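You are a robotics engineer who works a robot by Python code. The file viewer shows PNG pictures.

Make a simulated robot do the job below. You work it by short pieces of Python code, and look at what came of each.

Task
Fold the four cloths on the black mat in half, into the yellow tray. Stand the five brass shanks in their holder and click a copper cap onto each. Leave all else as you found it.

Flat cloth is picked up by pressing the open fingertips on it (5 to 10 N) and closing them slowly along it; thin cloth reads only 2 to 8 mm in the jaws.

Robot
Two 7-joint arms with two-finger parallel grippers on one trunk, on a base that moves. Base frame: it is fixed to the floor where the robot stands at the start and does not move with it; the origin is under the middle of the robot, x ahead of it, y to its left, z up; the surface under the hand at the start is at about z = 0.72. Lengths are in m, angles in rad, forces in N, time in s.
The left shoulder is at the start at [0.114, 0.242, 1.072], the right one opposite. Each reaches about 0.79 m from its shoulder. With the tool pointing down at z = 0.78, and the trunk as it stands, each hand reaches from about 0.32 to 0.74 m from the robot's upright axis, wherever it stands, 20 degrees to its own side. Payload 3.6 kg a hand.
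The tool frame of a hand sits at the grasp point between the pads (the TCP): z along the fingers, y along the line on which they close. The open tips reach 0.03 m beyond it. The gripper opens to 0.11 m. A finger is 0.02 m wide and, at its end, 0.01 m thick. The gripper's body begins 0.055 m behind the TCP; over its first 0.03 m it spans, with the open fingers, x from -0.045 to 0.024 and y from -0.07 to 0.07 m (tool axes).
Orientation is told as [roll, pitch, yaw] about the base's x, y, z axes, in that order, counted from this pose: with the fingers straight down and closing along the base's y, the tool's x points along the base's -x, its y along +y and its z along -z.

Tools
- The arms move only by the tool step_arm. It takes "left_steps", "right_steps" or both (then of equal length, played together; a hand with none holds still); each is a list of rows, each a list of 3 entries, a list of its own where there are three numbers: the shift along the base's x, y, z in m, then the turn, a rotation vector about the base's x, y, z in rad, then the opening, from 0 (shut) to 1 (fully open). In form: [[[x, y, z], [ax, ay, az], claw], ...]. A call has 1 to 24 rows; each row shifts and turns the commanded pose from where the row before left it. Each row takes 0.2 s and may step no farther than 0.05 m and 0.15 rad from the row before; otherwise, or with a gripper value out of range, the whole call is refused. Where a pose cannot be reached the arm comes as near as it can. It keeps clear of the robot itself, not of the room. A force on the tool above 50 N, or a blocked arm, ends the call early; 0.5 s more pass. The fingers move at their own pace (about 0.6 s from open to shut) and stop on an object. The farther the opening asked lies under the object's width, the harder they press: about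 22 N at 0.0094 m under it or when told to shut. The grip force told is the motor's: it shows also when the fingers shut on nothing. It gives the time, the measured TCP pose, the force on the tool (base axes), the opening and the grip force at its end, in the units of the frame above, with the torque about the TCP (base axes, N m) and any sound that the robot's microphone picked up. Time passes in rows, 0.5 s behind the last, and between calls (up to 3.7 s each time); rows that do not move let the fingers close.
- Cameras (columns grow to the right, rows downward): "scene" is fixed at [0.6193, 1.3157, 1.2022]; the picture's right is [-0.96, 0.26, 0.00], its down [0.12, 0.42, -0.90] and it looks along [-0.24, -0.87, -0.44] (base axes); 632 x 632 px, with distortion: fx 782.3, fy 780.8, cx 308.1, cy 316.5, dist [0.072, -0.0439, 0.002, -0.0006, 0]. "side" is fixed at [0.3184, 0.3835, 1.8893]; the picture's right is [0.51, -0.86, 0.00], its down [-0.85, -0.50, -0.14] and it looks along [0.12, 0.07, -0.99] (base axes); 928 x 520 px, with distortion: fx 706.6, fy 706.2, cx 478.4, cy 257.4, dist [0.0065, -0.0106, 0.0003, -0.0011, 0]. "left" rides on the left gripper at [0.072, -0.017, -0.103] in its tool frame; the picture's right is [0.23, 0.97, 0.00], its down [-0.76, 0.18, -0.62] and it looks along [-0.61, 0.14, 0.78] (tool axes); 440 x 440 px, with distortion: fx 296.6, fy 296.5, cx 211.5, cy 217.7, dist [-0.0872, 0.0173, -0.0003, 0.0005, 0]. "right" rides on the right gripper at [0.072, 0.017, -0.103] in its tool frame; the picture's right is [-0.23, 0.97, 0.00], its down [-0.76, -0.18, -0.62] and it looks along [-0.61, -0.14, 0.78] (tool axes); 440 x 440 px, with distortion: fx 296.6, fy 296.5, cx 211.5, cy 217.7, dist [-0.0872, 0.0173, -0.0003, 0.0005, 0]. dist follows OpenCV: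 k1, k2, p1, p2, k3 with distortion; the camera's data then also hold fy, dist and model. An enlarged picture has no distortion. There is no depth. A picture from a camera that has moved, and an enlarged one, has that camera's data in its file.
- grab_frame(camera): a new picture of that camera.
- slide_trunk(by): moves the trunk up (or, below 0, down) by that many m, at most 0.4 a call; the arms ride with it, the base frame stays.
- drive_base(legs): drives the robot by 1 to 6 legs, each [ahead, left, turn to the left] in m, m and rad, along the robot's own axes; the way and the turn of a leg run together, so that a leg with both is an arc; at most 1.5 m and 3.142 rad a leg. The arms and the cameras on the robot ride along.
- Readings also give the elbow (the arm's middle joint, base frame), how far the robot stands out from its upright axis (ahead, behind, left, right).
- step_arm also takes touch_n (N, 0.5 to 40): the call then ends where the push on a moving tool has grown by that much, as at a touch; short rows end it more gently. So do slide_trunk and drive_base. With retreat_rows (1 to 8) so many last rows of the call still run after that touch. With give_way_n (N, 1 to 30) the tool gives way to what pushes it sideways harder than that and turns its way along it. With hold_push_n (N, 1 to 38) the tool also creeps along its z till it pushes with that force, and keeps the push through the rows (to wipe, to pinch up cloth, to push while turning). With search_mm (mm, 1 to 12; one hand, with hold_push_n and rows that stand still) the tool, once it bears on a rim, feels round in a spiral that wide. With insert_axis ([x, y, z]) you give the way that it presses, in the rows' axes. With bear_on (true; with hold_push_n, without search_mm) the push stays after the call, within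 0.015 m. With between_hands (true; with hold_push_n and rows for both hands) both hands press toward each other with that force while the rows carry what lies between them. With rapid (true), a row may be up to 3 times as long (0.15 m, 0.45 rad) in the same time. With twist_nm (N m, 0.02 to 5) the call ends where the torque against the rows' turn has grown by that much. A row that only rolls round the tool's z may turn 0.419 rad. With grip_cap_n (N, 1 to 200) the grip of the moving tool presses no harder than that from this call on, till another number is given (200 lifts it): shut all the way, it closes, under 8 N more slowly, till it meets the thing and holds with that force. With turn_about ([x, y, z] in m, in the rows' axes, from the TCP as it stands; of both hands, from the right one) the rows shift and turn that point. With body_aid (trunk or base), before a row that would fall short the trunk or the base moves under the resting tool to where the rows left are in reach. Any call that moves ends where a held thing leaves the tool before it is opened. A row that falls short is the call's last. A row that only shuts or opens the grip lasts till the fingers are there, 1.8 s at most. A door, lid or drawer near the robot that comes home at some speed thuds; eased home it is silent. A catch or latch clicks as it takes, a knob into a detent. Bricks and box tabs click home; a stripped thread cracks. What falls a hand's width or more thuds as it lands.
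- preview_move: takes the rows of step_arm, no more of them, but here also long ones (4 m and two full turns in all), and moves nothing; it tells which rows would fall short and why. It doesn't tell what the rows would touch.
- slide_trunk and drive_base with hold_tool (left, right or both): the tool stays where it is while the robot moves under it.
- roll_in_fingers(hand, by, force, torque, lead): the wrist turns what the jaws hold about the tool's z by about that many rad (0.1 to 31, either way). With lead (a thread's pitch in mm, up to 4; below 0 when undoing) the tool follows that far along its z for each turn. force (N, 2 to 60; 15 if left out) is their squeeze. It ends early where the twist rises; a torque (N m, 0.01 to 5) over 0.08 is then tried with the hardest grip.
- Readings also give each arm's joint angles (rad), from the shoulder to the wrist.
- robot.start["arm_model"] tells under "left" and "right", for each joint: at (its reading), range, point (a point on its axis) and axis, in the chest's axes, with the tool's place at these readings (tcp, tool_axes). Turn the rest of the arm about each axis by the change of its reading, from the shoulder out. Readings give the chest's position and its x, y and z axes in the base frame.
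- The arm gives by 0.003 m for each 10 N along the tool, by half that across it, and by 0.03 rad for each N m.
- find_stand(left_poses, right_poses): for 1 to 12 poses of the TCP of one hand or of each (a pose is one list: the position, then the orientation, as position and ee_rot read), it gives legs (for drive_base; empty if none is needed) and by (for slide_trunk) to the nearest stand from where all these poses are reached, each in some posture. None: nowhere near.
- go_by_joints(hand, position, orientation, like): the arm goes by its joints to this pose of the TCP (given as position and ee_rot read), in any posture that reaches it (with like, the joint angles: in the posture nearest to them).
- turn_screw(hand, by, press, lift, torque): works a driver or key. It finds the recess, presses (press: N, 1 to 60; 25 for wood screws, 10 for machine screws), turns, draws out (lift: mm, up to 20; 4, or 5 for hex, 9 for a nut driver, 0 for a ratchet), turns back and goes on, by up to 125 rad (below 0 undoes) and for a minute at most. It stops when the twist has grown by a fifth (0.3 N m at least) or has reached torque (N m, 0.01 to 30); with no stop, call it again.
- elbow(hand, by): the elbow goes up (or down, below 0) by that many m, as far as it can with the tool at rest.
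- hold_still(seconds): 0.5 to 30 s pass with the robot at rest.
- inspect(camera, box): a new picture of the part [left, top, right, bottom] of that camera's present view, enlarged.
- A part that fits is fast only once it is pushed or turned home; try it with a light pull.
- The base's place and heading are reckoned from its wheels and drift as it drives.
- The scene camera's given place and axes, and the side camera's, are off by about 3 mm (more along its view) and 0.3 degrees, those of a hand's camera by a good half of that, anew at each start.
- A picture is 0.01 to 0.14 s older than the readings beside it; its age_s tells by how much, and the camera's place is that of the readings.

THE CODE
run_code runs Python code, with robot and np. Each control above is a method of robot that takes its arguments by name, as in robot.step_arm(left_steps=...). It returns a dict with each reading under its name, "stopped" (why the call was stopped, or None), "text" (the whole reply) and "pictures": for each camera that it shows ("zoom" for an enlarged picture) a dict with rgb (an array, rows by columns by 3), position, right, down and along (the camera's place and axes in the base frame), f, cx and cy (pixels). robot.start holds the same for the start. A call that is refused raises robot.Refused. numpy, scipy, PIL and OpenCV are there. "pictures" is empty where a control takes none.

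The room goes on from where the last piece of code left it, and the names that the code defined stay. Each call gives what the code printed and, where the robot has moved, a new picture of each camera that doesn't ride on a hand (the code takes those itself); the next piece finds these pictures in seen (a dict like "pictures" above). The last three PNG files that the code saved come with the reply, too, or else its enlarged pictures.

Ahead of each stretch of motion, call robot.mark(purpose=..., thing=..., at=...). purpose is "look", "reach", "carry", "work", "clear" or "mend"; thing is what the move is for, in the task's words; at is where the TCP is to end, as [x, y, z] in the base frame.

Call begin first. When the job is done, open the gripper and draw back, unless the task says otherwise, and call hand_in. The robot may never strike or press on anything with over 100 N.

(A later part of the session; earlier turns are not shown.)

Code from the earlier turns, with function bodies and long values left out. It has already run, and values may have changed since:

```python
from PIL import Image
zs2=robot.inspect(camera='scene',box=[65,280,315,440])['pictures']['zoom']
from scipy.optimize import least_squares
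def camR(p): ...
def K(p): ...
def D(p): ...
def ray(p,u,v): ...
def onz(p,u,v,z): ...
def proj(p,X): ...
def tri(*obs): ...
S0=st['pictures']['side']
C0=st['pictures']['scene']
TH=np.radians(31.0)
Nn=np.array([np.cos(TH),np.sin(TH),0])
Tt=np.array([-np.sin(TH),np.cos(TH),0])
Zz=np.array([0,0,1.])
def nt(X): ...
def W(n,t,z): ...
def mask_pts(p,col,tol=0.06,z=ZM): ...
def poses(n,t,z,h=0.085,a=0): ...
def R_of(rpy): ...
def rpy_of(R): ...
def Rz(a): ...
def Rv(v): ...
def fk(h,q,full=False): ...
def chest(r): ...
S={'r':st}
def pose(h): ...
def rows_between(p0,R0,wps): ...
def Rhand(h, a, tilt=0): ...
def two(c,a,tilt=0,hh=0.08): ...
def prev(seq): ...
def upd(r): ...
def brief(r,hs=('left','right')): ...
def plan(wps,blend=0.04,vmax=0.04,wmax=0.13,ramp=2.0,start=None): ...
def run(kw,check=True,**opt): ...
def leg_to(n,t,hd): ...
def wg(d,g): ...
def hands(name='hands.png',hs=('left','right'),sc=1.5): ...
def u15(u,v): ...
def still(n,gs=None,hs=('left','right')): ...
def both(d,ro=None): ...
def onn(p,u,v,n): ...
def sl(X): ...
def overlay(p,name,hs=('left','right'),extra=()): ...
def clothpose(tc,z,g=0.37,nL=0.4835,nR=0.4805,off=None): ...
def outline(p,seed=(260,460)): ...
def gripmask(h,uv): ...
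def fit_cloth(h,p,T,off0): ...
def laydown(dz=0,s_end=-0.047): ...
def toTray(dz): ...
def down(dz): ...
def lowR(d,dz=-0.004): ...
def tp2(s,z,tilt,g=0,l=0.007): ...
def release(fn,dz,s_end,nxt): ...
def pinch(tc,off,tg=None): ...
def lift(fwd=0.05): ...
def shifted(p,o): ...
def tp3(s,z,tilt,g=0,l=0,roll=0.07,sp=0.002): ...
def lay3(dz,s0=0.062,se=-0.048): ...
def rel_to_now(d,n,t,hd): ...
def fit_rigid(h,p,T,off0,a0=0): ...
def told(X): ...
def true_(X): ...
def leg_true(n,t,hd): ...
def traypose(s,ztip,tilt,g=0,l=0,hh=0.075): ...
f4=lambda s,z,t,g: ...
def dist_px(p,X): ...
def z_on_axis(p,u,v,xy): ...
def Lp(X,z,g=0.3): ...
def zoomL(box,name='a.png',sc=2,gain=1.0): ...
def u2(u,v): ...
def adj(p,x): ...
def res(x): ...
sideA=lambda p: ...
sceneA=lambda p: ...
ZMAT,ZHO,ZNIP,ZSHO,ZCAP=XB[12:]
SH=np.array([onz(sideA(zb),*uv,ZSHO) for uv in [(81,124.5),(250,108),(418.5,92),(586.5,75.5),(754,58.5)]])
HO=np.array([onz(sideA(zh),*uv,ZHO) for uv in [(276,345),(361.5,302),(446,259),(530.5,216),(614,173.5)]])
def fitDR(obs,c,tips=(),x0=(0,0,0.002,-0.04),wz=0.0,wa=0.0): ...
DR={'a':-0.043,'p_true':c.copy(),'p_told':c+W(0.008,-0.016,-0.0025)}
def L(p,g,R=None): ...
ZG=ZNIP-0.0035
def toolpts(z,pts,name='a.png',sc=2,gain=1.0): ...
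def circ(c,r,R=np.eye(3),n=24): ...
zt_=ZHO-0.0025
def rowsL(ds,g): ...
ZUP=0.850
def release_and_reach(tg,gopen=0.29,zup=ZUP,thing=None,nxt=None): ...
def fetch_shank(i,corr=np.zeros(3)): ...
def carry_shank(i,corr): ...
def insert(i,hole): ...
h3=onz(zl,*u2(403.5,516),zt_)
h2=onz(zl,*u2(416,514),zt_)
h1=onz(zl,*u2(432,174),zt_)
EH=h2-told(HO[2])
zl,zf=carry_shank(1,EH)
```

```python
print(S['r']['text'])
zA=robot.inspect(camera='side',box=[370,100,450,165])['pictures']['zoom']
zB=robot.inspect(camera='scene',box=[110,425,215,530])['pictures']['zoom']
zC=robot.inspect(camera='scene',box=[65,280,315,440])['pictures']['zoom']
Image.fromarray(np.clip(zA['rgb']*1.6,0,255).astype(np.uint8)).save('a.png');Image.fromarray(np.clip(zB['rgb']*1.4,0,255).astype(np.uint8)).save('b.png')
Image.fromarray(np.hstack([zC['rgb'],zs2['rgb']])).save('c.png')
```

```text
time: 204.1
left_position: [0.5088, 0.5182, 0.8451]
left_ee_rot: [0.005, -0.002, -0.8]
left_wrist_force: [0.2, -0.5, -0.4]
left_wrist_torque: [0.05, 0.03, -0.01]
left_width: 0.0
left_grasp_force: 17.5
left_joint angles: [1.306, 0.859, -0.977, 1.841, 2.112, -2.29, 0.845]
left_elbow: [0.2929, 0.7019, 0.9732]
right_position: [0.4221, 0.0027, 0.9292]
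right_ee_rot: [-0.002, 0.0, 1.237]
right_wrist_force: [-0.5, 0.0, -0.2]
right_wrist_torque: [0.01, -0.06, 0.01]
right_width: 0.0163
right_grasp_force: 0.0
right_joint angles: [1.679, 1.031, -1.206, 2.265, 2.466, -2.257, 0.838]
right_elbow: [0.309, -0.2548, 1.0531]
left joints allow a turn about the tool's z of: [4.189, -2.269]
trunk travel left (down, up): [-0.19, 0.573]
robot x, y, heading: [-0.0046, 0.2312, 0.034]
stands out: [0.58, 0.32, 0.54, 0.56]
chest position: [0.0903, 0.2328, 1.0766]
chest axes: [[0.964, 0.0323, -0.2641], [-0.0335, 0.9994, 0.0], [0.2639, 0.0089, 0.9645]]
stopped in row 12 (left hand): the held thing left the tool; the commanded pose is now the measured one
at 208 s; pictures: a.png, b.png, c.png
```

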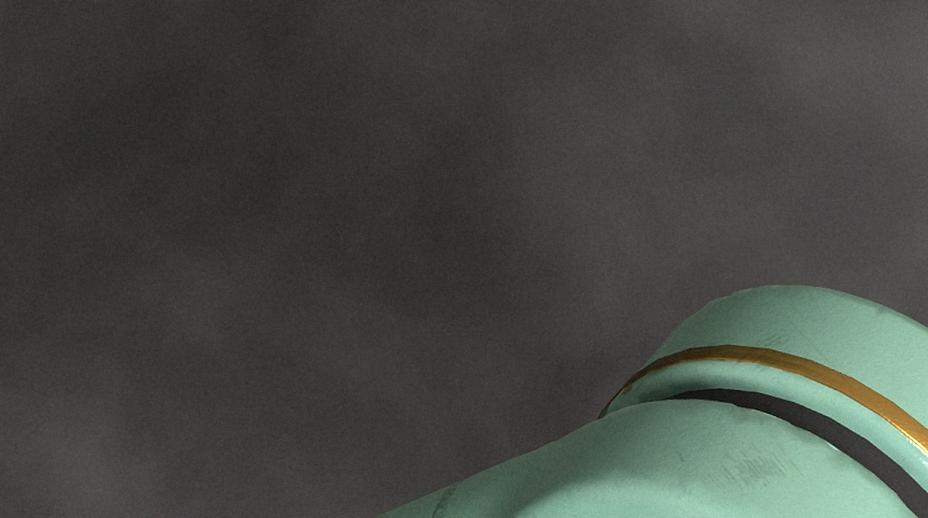

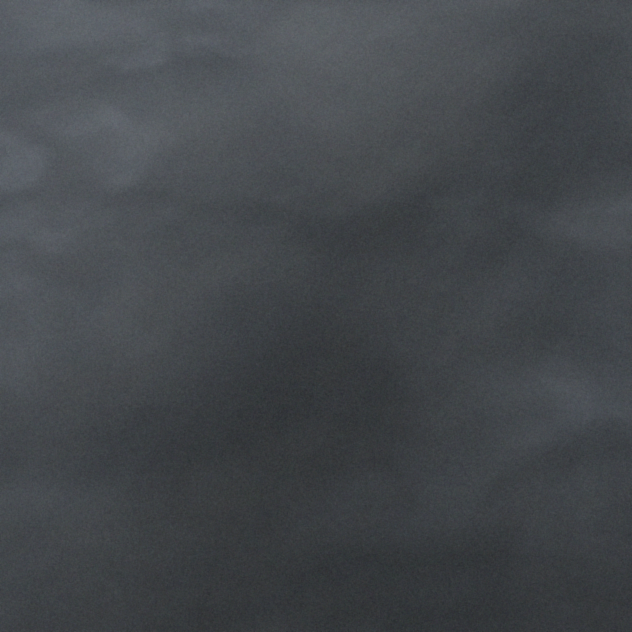

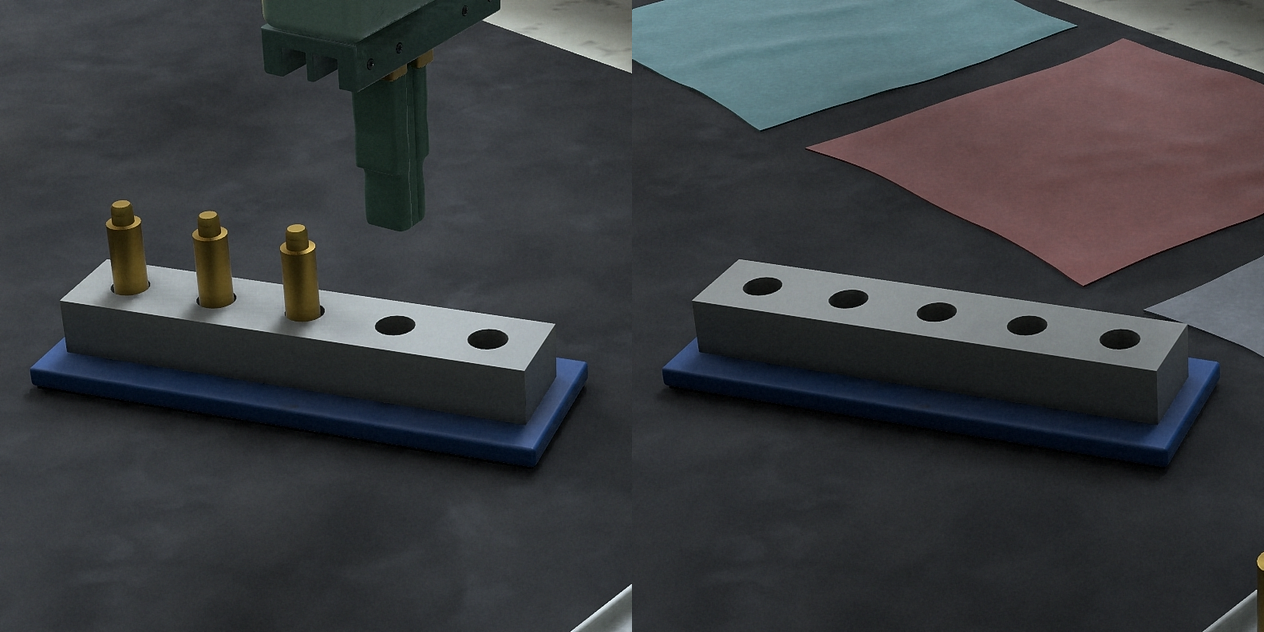

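```python
p1=robot.grab_frame(camera='side')['pictures']['side'];p2=robot.grab_frame(camera='scene')['pictures']['scene']
Image.fromarray(np.clip(p1['rgb']*1.4,0,255).astype(np.uint8)).save('a.png');Image.fromarray(p2['rgb']).save('b.png')
hp=hands()
```

```text
at 208 s; pictures: a.png, b.png, hands.png
```

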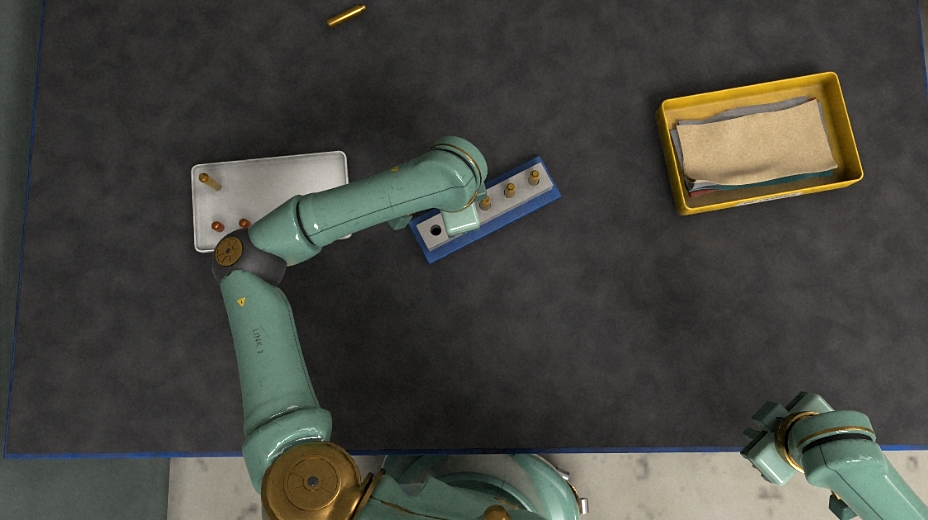

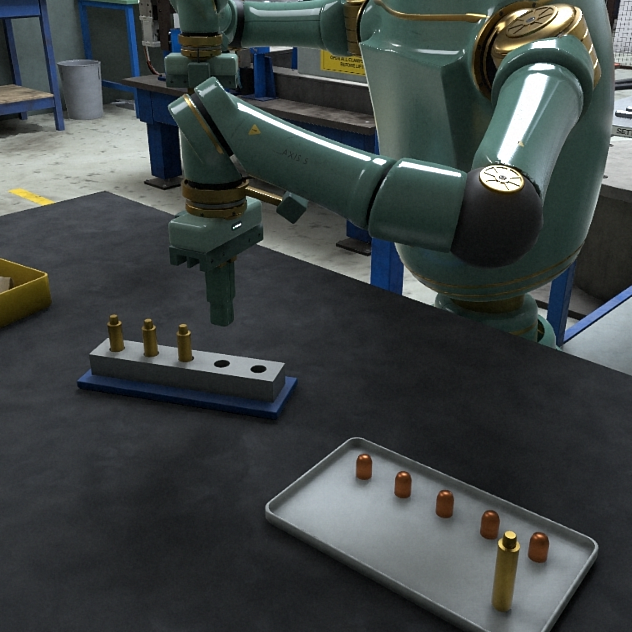

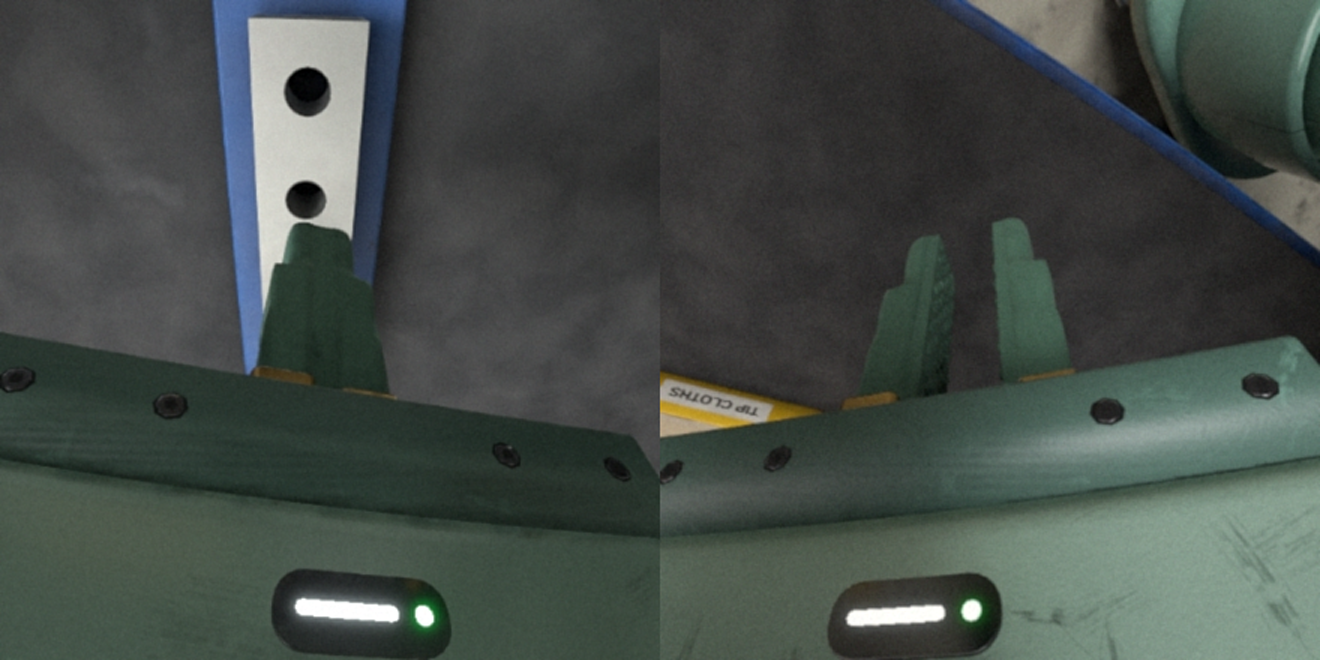

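```python
zA=robot.inspect(camera='side',box=[300,0,400,60])['pictures']['zoom']
Image.fromarray(np.clip(zA['rgb']*1.6,0,255).astype(np.uint8)).save('a.png')
print('first seen',nt(onz(sideA(S0),409,134,ZMAT+0.008)),'last',nt(onz(sideA(S0),346,15,ZMAT+0.008)))
print('hand cam, nipple end',nt(true_(onz(zl,*u2(848,600),ZMAT+0.008-0.0025))),'side nipple end',nt(onz(sideA(S0),428,125,ZMAT+0.008)), zl['age_s'],seen['side']['age_s'])
p3=robot.grab_frame(camera='side')['pictures']['side']
for p in (p1,p3):
    a=p['rgb'][0:45,310:385].astype(float);m=np.clip(a[...,0]-a[...,2]-20,0,None);yy,xx=np.mgrid[:45,:75];print((m*xx).sum()/m.sum(),(m*yy).sum()/m.sum())
```

```text
first seen [0.855 0.275 0.73 ] last [1.0708 0.3857 0.73  ]
hand cam, nipple end [0.7983 0.2055 0.73  ] side nipple end [0.8707 0.2428 0.73  ] 0.116 0.117
36.18702232878765 15.06855986812528
36.14627498485766 15.101680799515446
at 208 s; pictures: a.png
```

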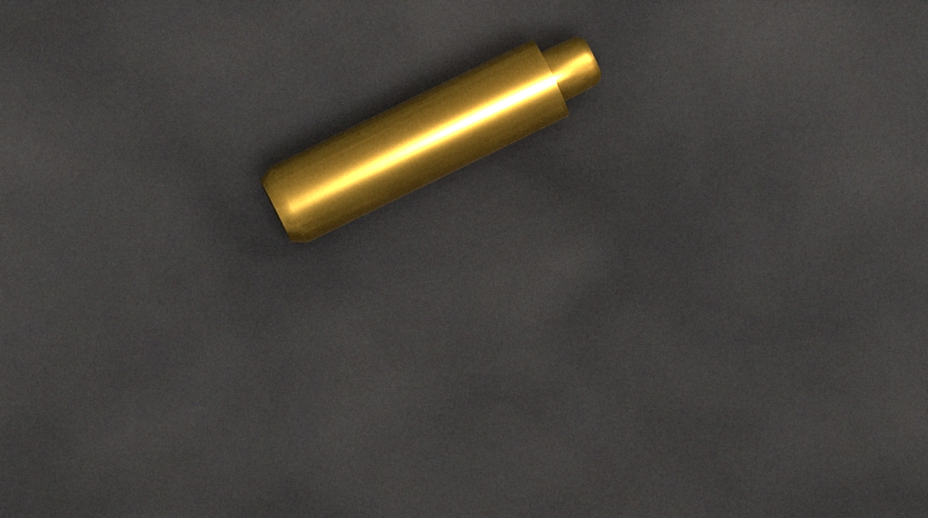

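```python
zc_=ZMAT+0.008
ft=onz(sideA(zA),277,209,zc_);npl=onz(sideA(zA),597,61,zc_);print(nt(ft),nt(npl),np.linalg.norm(npl-ft))
uh=(npl-ft)/np.linalg.norm(npl-ft);wv=np.cross(Zz,uh);print('u',nt(uh),'w',nt(wv))
def Rlean(p,gam,top=True):
    p=np.array(p,float);f=np.sin(gam)*p-np.cos(gam)*Zz;xx=(np.cos(gam)*p+np.sin(gam)*Zz)*(1 if top else -1)
    return np.c_[xx,np.cross(f,xx),f]
Rd=lambda: Rz(DR['a'])
Gc=(ft+npl)/2
for gam in (0.7,0.8,0.87,0.96):
    Rg=Rd()@Rlean(wv,gam);tcp=told(Gc)-0.025*Rg[:,2]
    t=prev([L(pose('left')[0]+0.05*Zz,0,pose('left')[1]),L(tcp+0.08*Zz-0.15*wv,0,Rg),L(tcp,0,Rg)])['text'];print(gam,t[:330])
r=S['r'];cp,cR=chest(r);T,A,pts=fk('left',r['left_joint angles'],True);print('shoulder',nt(true_(cp+cR@pts[1])),'base',nt(true_([*r['robot x, y, heading'][:2],0])))
```

```text
[1.054  0.4161 0.73  ] [1.0855 0.3521 0.73  ] 0.07130115958847438
u [ 0.4408 -0.8976  0.    ] w [ 0.8976  0.4408 -0.    ]
0.7 left hand would fall short: row 3 (row 3: the arm is stretched; short by 0.05 m and 0.0 rad; the last pose is in reach with the trunk moved by -0.15 m; with body_aid the robot looks for a place from which the rows are in reach)
0.8 left hand would fall short: row 3 (row 3: the arm is stretched; short by 0.039 m and 0.0 rad; the last pose is in reach with the trunk moved by -0.15 m; with body_aid the robot looks for a place from which the rows are in reach)
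0.87 left hand would fall short: row 3 (row 3: the arm is stretched; short by 0.034 m and 0.0 rad; the last pose is in reach with the trunk moved by -0.15 m; with body_aid the robot looks for a place from which the rows are in reach)
0.96 left hand would fall short: row 3 (row 3: the arm is stretched; short by 0.028 m and 0.0 rad; the last pose is in reach with the trunk moved by -0.1 m; with body_aid the robot looks for a place from which the rows are in reach)
shoulder [0.3255 0.3513 1.0742] base [0.1164 0.1877 0.0025]
at 208 s; pictures: scene, side
```

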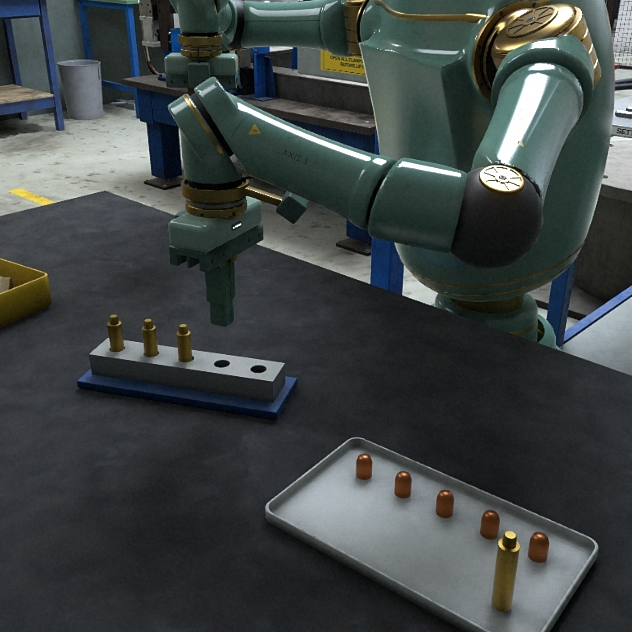

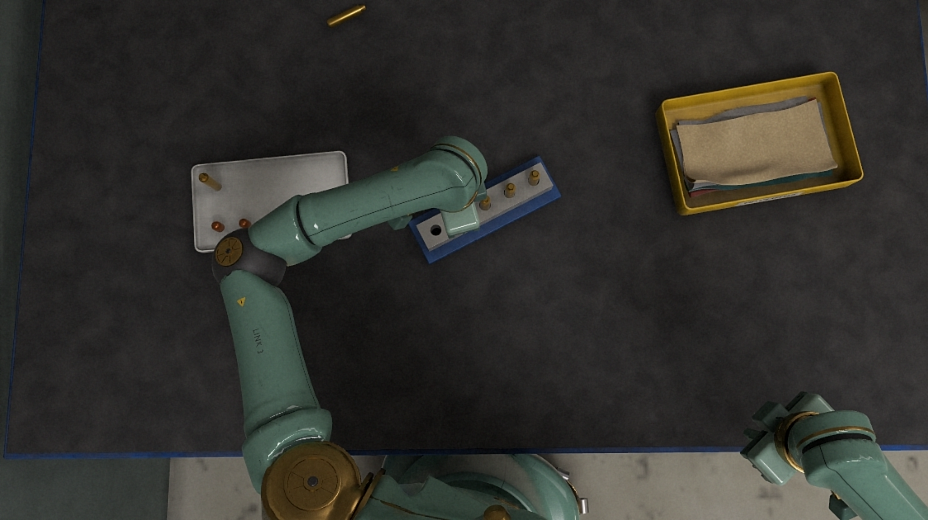

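```python
stand_true=(0.128,0.285,TH-np.radians(54))
q=nt(told(W(stand_true[0],stand_true[1],0)));stand=(q[0],q[1],stand_true[2]+DR['a'])
GAM=np.radians(46)
Rg=Rd()@Rlean(wv,GAM);tcp=told(Gc)-0.025*Rg[:,2]
hov=L(tcp+0.10*Zz-0.03*wv,0.88,Rg)
Gp=W(0.86,0.32,zc_);p1=np.cos(0.35)*Nn+np.sin(0.35)*Tt
Rput=Rd()@Rlean(np.cross(p1,Zz),0.0);Rpk=Rd()@Rlean(p1,np.pi/4)
p2=np.cos(-0.1)*Nn+np.sin(-0.1)*Tt;Rpl=Rd()@Rlean(p2,np.pi/4,False);Rmid=Rd()@Rlean(np.cross(p1,Zz),0.0)@Rz(np.pi)
seq=[hov,L(tcp,0,Rg),L(tcp+0.06*Zz,0,Rg),L(told(Gp)+0.06*Zz,0,Rput),L(told(Gp)+0.025*Zz,0,Rput),L(told(Gp)+0.07*Zz,0,Rpk),L(told(Gp)-0.025*Rpk[:,2],0,Rpk),L(told(Gp)+0.12*Zz,0,Rpk)]
sq=[rel_to_now(s,*stand) for s in seq];print(prev(sq[:5])['text'][:400]);print(prev(sq[:1]+sq[3:])['text'][:400])
robot.mark(purpose='mend',thing='brass shank',at=list(tcp))
kw=plan([L(pose('left')[0]+0.04*Zz+0.02*Tt,0.1,pose('left')[1]),sq[0]],blend=0.04);print(len(kw['left_steps']),nt(sq[0]['left'][0]))
r=run(kw);brief(r,['left'])
p3=robot.grab_frame(camera='side')['pictures']['side'];a=p3['rgb'][0:45,310:385].astype(float);m=np.clip(a[...,0]-a[...,2]-20,0,None);yy,xx=np.mgrid[:45,:75];print('shank px',(m*xx).sum()/m.sum(),(m*yy).sum()/m.sum(),m.sum())
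```

```text
every row is in reach
every row is in reach
16 [0.8981 0.6495 0.8449]
t 211.8 stopped: None base [-0.0046, 0.2312, 0.034] nt [0.1151 0.2005]
  left nt [0.8976 0.6496 0.8447] rot [-0.002, 0.803, -1.71] F [0.8, -0.6, 0.0] w 0.0977 gf 0.0 elbow [0.5291 0.5932 1.022 ]
  > left joints allow a turn about the tool's z of: [1.571, -6.283]
shank px 36.111111111111114 15.11045104510451 13635.0
at 212 s; pictures: scene, side
```

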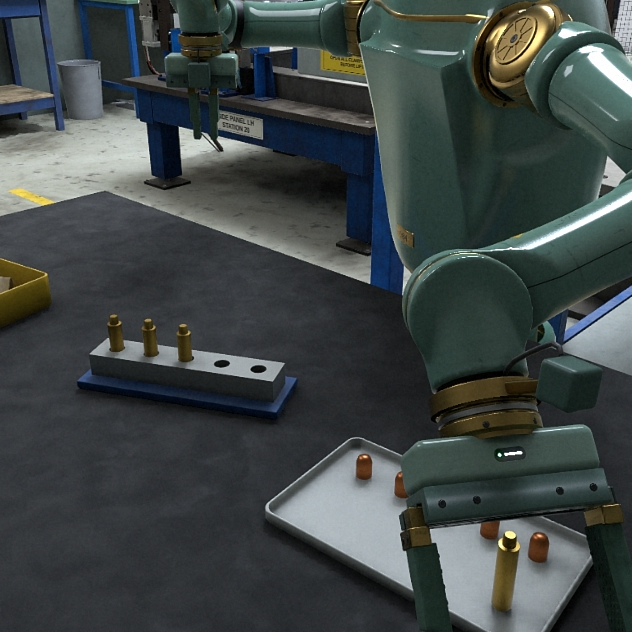

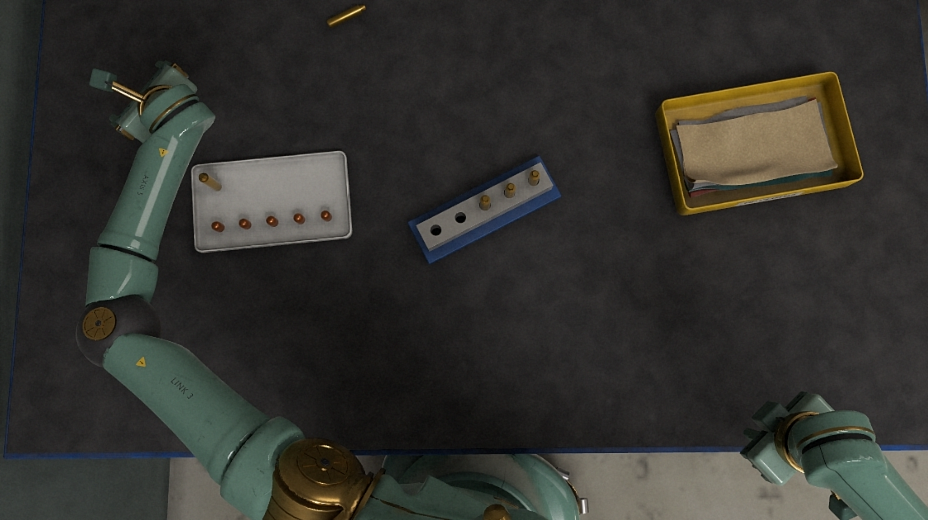

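```python
r=upd(robot.drive_base(legs=[leg_to(*stand)]));brief(r)
hp=hands(hs=('left',),sc=2)
```

```text
t 213.6 stopped: None base [-0.0472, 0.3221, -0.443] nt [0.1254 0.3004]
  left nt [1.0314 0.3342 0.845 ] rot [-0.002, 0.803, -2.189] F [0.6, -0.9, -0.2] w 0.0977 gf 0.1 elbow [0.6784 0.4534 1.0211]
  right nt [ 0.1587 -0.1871  0.9293] rot [-0.002, 0.0, 0.757] F [-0.4, -0.1, 0.1] w 0.0163 gf 0.1 elbow [-0.1202 -0.2253  1.052 ]
at 214 s; pictures: scene, side, hands.png
```

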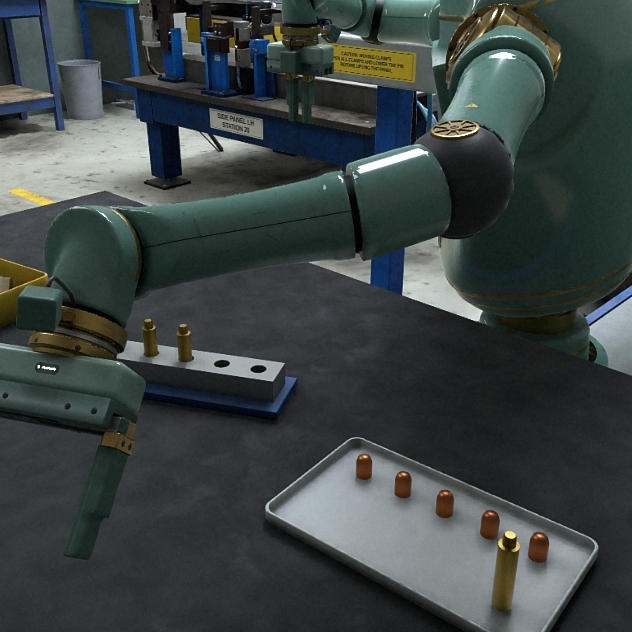

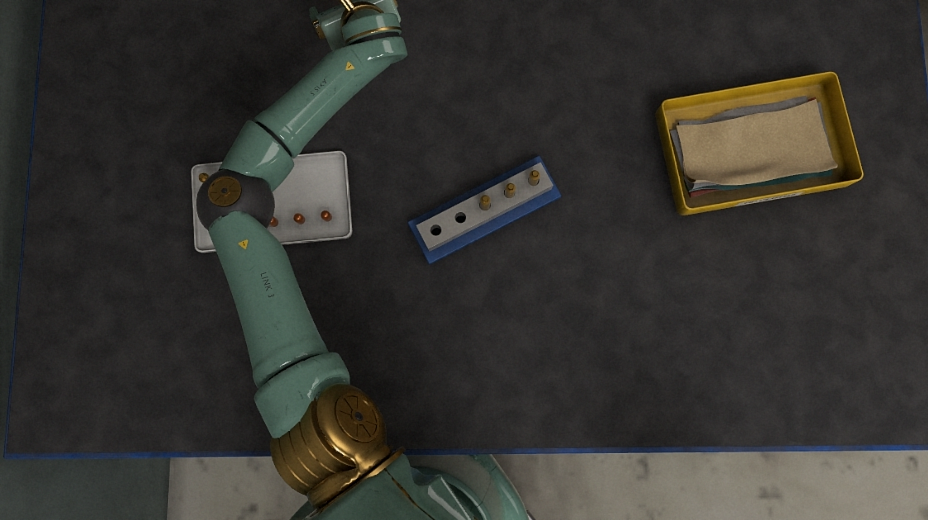

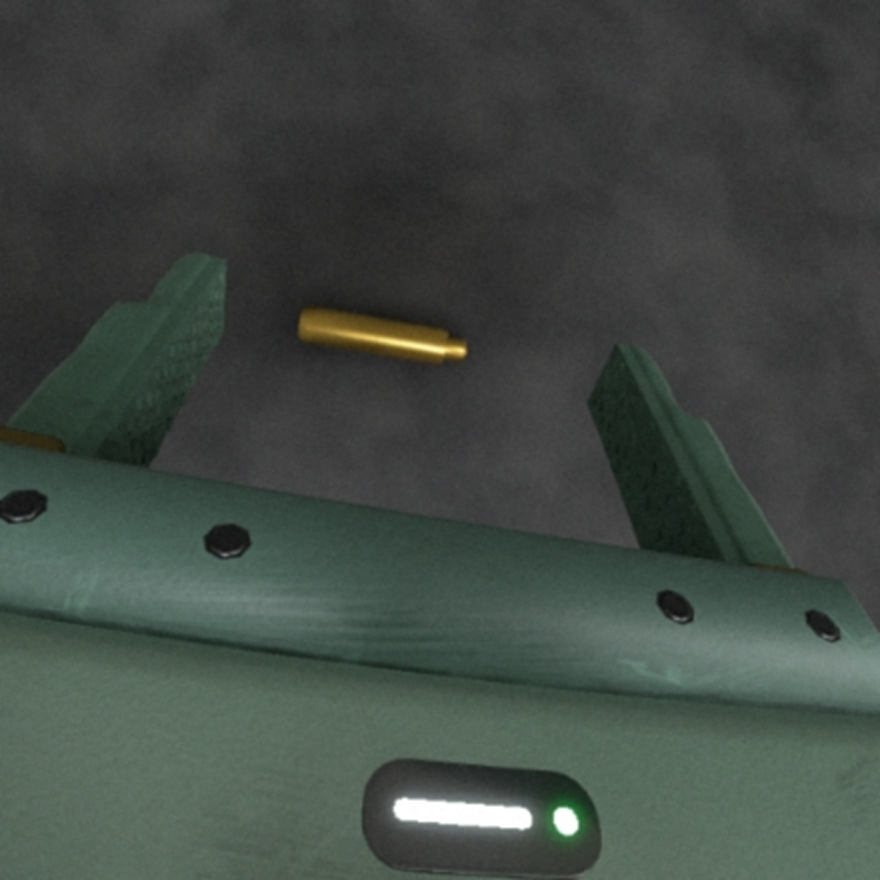

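```python
def ends_fit(z,a,b):
    s=least_squares(lambda q:[np.linalg.norm(onz(z,*a,q[0])-onz(z,*b,q[0]))-0.0713],[0.728]);return s.x[0]
zl=zoomL([130,110,250,230],'a.png')
zt=zc_-0.0025
A=onz(hp['left'],*u2(299,322),zt);B=onz(hp['left'],*u2(467,351),zt);print(nt(A),nt(B),np.linalg.norm(A-B),'pred',nt(told(ft)),nt(told(npl)))
ut=(B-A)/np.linalg.norm(B-A);wt=np.cross(Zz,ut);Gt=(A+B)/2
Rg=Rlean(wt,GAM)
def tcp_at(G,R,d=0.025): return G-d*R[:,2]
print('lowest corner above mat at grip',(tcp_at(Gt,Rg)+Rg@[-0.01,0,0.03])[2]-(zt-0.008))
robot.mark(purpose='mend',thing='brass shank',at=list(tcp_at(Gt,Rg)))
r=run(plan([L(tcp_at(Gt,Rg)+0.028*Zz,0.85,Rg)],vmax=0.025));brief(r,['left'])
zl=zoomL([90,90,330,330],None);P,R=pose('left')
toolpts(zl,[A,B,Gt],'b.png',gain=1.3)
```

```text
[1.0598 0.3914 0.7275] [1.0904 0.3265 0.7275] 0.07174737961880485 pred [1.0617 0.3885 0.7275] [1.0903 0.3232 0.7275]
lowest corner above mat at grip -0.0026666898556814145
t 215.9 stopped: None base [-0.0472, 0.3219, -0.441] nt [0.1253 0.3002]
  left nt [1.0594 0.3515 0.7727] rot [-0.004, 0.807, -2.16] F [0.4, -0.9, -0.3] w 0.0947 gf 0.0 elbow [0.6812 0.4133 0.9762]
  > left joints allow a turn about the tool's z of: [1.571, -5.76]
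at 216 s; pictures: scene, side, a.png, b.png
```

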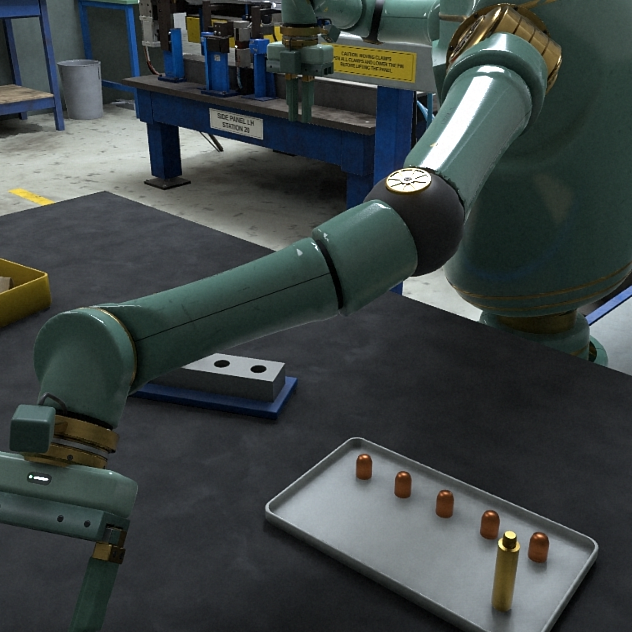

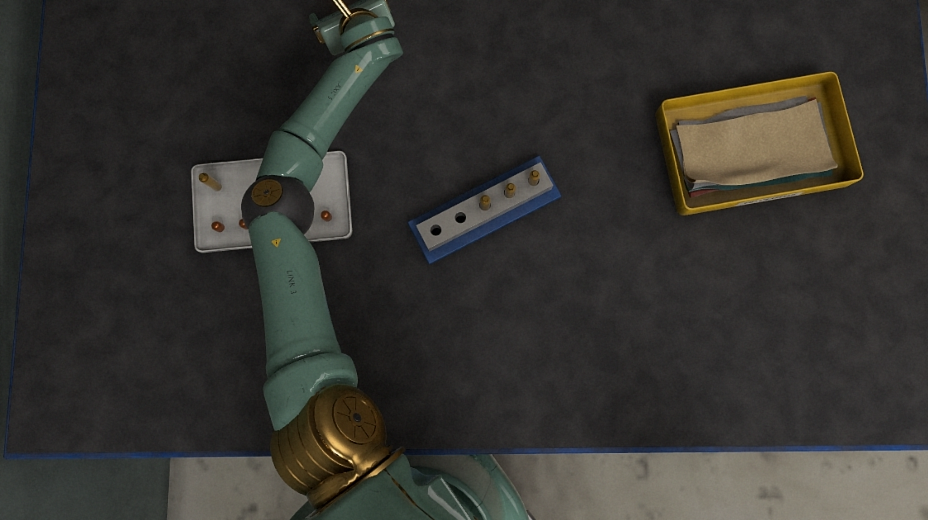

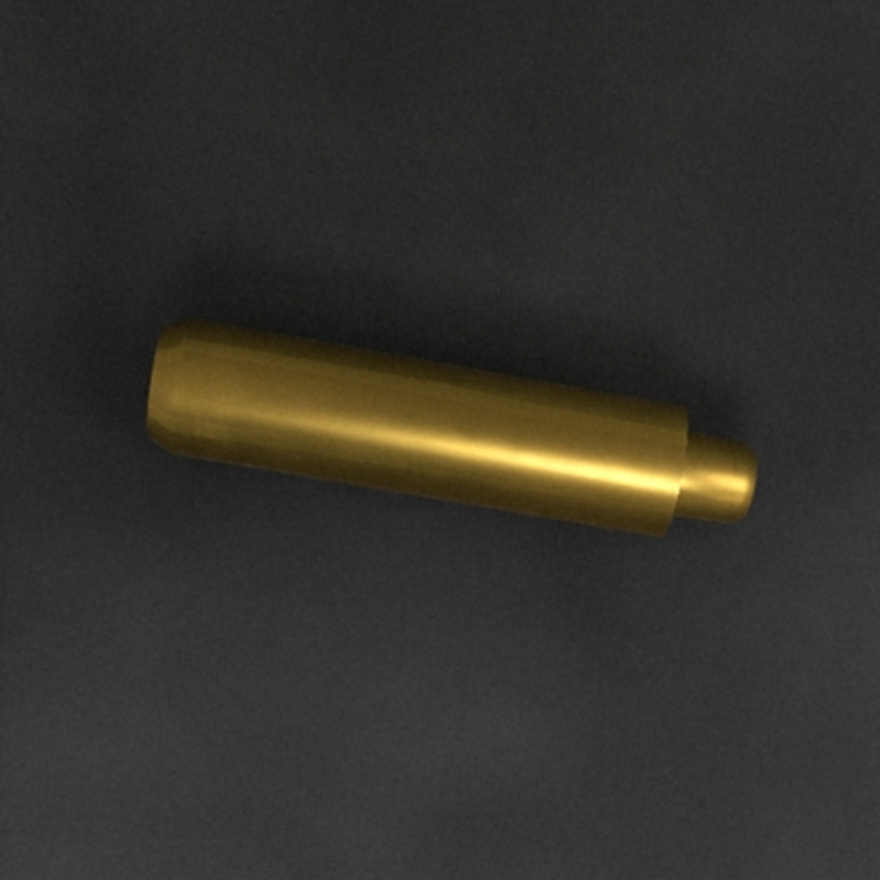

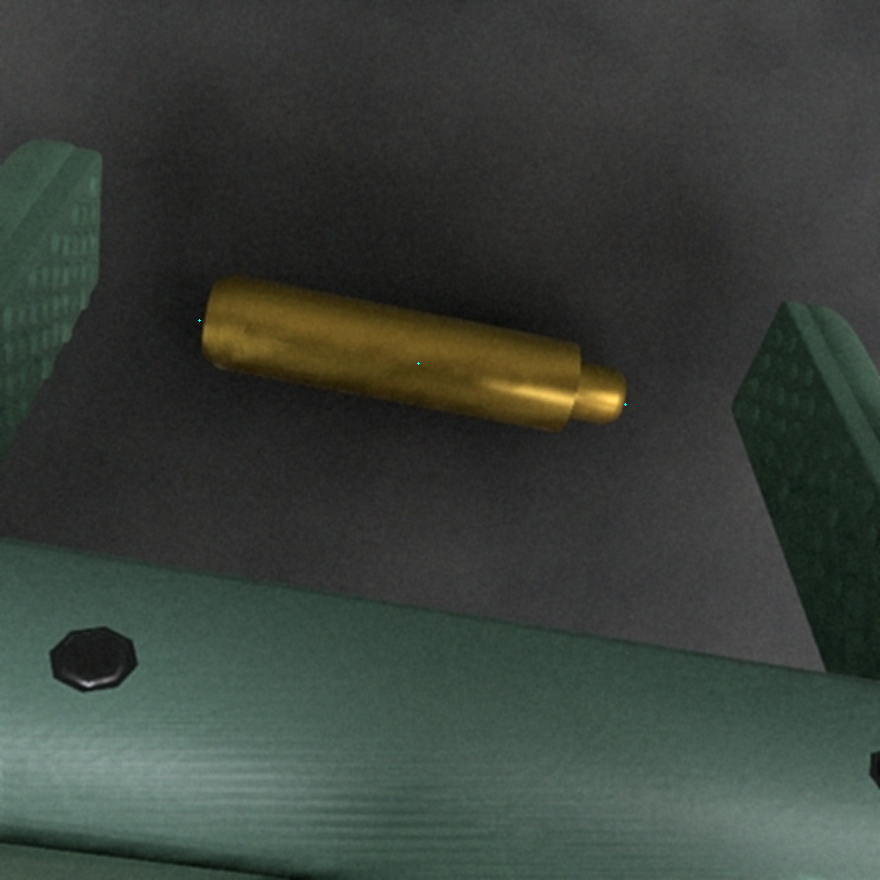

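```python
za_=ends_fit(zl,u2(205,320),u2(626,398));print('z by length',za_)
zt=0.7265
A=onz(zl,*u2(205,320),zt);B=onz(zl,*u2(626,398),zt);ut=(B-A)/np.linalg.norm(B-A);wt=np.cross(Zz,ut);Gt=(A+B)/2
Rg=Rlean(wt,GAM);tg=Gt-0.0075*Zz-Rg@[-0.01,0,0.03];print(nt(tg),nt(pose('left')[0]))
r=run(plan([L(tg+0.008*Zz,0.82,Rg)],vmax=0.012));brief(r,['left'])
r=run(rowsL([[0,0,-0.003]]*4+[[0,0,0.0005]],0.82),touch_n=2.5,retreat_rows=1);brief(r,['left'])
zl=zoomL([60,60,380,380],None);P,R=pose('left')
toolpts(zl,[A,B,Gt]+[P+R@[-0.01,sy*0.0357,0.03]+0.0075*Zz for sy in(-1,1)],'b.png',gain=1.5)
```

```text
z by length 0.7266688936265416
[1.063  0.3524 0.747 ] [1.0594 0.3515 0.7727]
t 217.2 stopped: None base [-0.0472, 0.3219, -0.441] nt [0.1253 0.3002]
  left nt [1.0625 0.3523 0.7556] rot [0.003, 0.799, -2.148] F [0.7, -0.6, -0.2] w 0.0918 gf 0.0 elbow [0.6815 0.4001 0.9659]
  > left joints allow a turn about the tool's z of: [1.571, -5.585]
t 218.4 stopped: None base [-0.0472, 0.3219, -0.441] nt [0.1253 0.3002]
  left nt [1.0628 0.3528 0.7437] rot [0.003, 0.8, -2.15] F [0.5, -0.9, 0.1] w 0.0918 gf 0.0 elbow [0.681  0.3936 0.961 ]
  > left joints allow a turn about the tool's z of: [1.571, -5.585]
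at 218 s; pictures: scene, side, b.png
```

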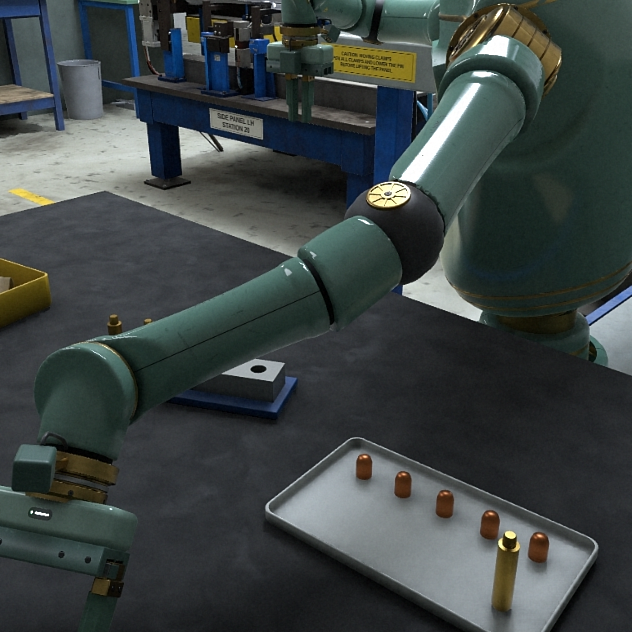

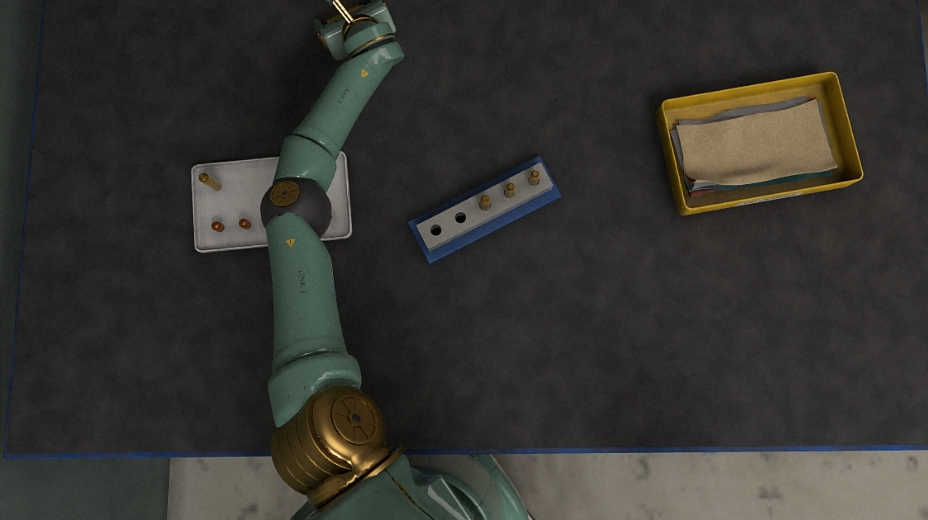

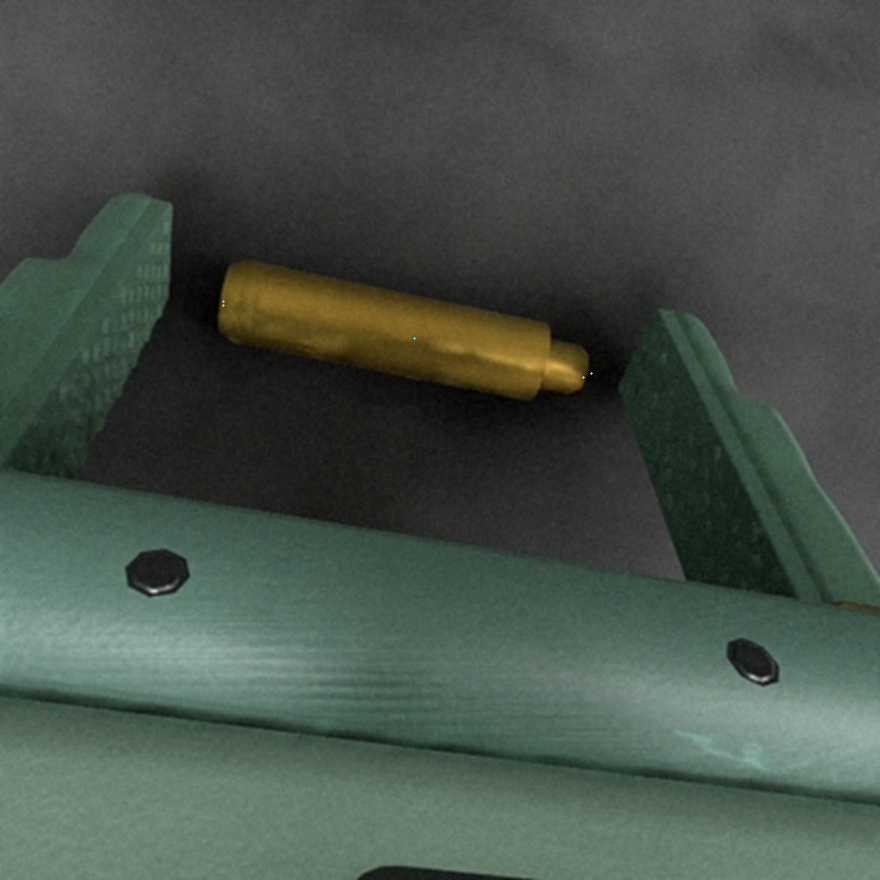

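```python
r=run(rowsL([[0,0,-0.002]]*3+[[0,0,0.0004]],0.82),touch_n=2.0,retreat_rows=1);brief(r,['left'])
r=run(still(1,[0],hs=('left',)),check=False,grip_cap_n=20);brief(r,['left'])
zl=zoomL([60,60,380,380],'b.png',gain=1.5)
```

```text
t 219.8 stopped: None base [-0.0472, 0.3219, -0.441] nt [0.1253 0.3002]
  left nt [1.0626 0.3523 0.7417] rot [0.003, 0.799, -2.148] F [0.6, -0.8, 0.0] w 0.0918 gf 0.1 elbow [0.6804 0.3926 0.959 ]
  > left joints allow a turn about the tool's z of: [1.396, -5.585]
  > a touch in row 3; it went on from row 4
t 220.8 stopped: None base [-0.0472, 0.3219, -0.441] nt [0.1253 0.3002]
  left nt [1.0625 0.3517 0.742 ] rot [0.001, 0.799, -2.15] F [-0.1, -0.7, 1.5] w 0.071 gf 22.5 elbow [0.6807 0.3913 0.9589]
  > left joints allow a turn about the tool's z of: [1.396, -5.585]
at 221 s; pictures: scene, side, b.png
```

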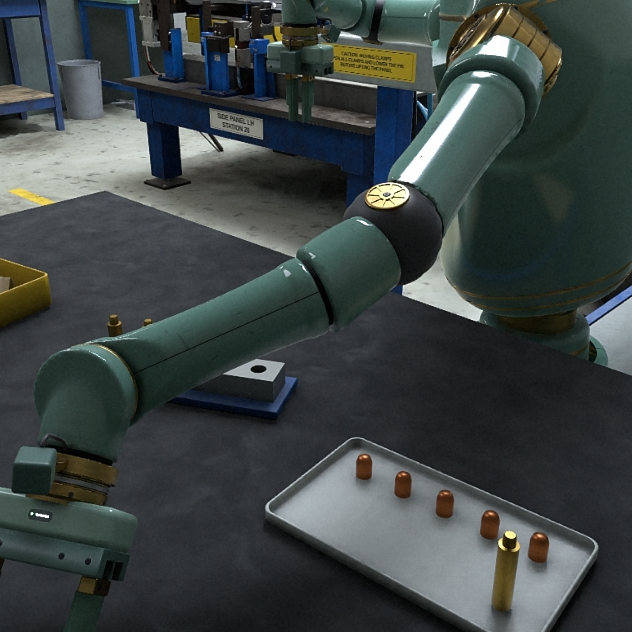

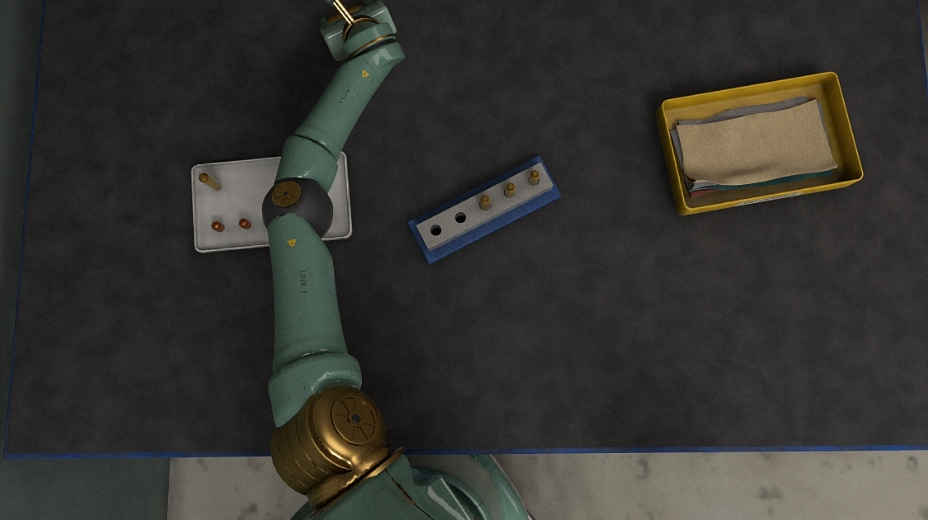

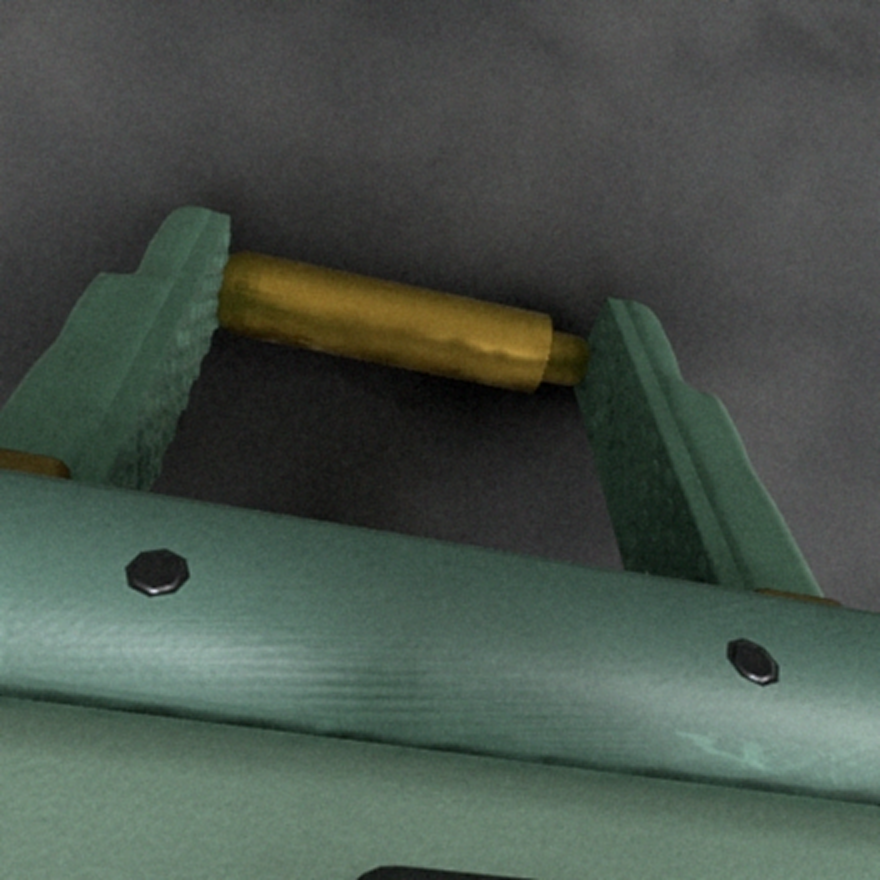

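```python
DR['p_told']=DR['p_told']+W(0,0.003,0)
p1=np.cos(0.52)*Nn+np.sin(0.52)*Tt
Gp=told(W(0.87,0.33,zc_));Rput=Rlean(np.cross(p1,Zz),0.0);inh=np.array([-0.003,0,0.0265])
P,R=pose('left');tput=Gp-Rput@inh
robot.mark(purpose='mend',thing='brass shank',at=list(tput))
kw=plan([L(P+0.025*Zz,0,R),L(tput+0.028*Zz,0,Rput),L(tput+0.005*Zz,0,Rput)],vmax=0.02,wmax=0.11,blend=0.015);print(len(kw['left_steps']))
r=run(kw);brief(r,['left'])
r=run(rowsL([[0,0,-0.002]]*6,0),touch_n=2.0);brief(r,['left'])
zl=zoomL([60,60,380,380],'b.png',gain=1.5)
```

```text
19
t 225.1 stopped: None base [-0.0472, 0.3219, -0.441] nt [0.1253 0.3002]
  left nt [0.8749 0.3107 0.7597] rot [0.0, -0.002, 2.632] F [0.2, -0.3, -1.1] w 0.071 gf 22.0 elbow [0.6686 0.4839 1.058 ]
  > left joints allow a turn about the tool's z of: [0.0, -5.934]
t 226.9 stopped: stopped in row 6 (left hand): the force on the tool changed by as much as was asked; the commanded pose now lies on the row's line, as far along as the tool got base [-0.0472, 0.3219, -0.441] nt [0.1253 0.3002]
  left nt [0.8754 0.3104 0.7497] rot [0.0, -0.002, 2.633] F [0.1, -0.5, -0.4] w 0.071 gf 22.0 elbow [0.6695 0.4811 1.051 ]
  > left joints allow a turn about the tool's z of: [0.0, -5.934]
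  > stopped in row 6 (left hand): the force on the tool changed by as much as was asked; the commanded pose now lies on the row's line, as far along as the tool got
at 227 s; pictures: scene, side, b.png
```

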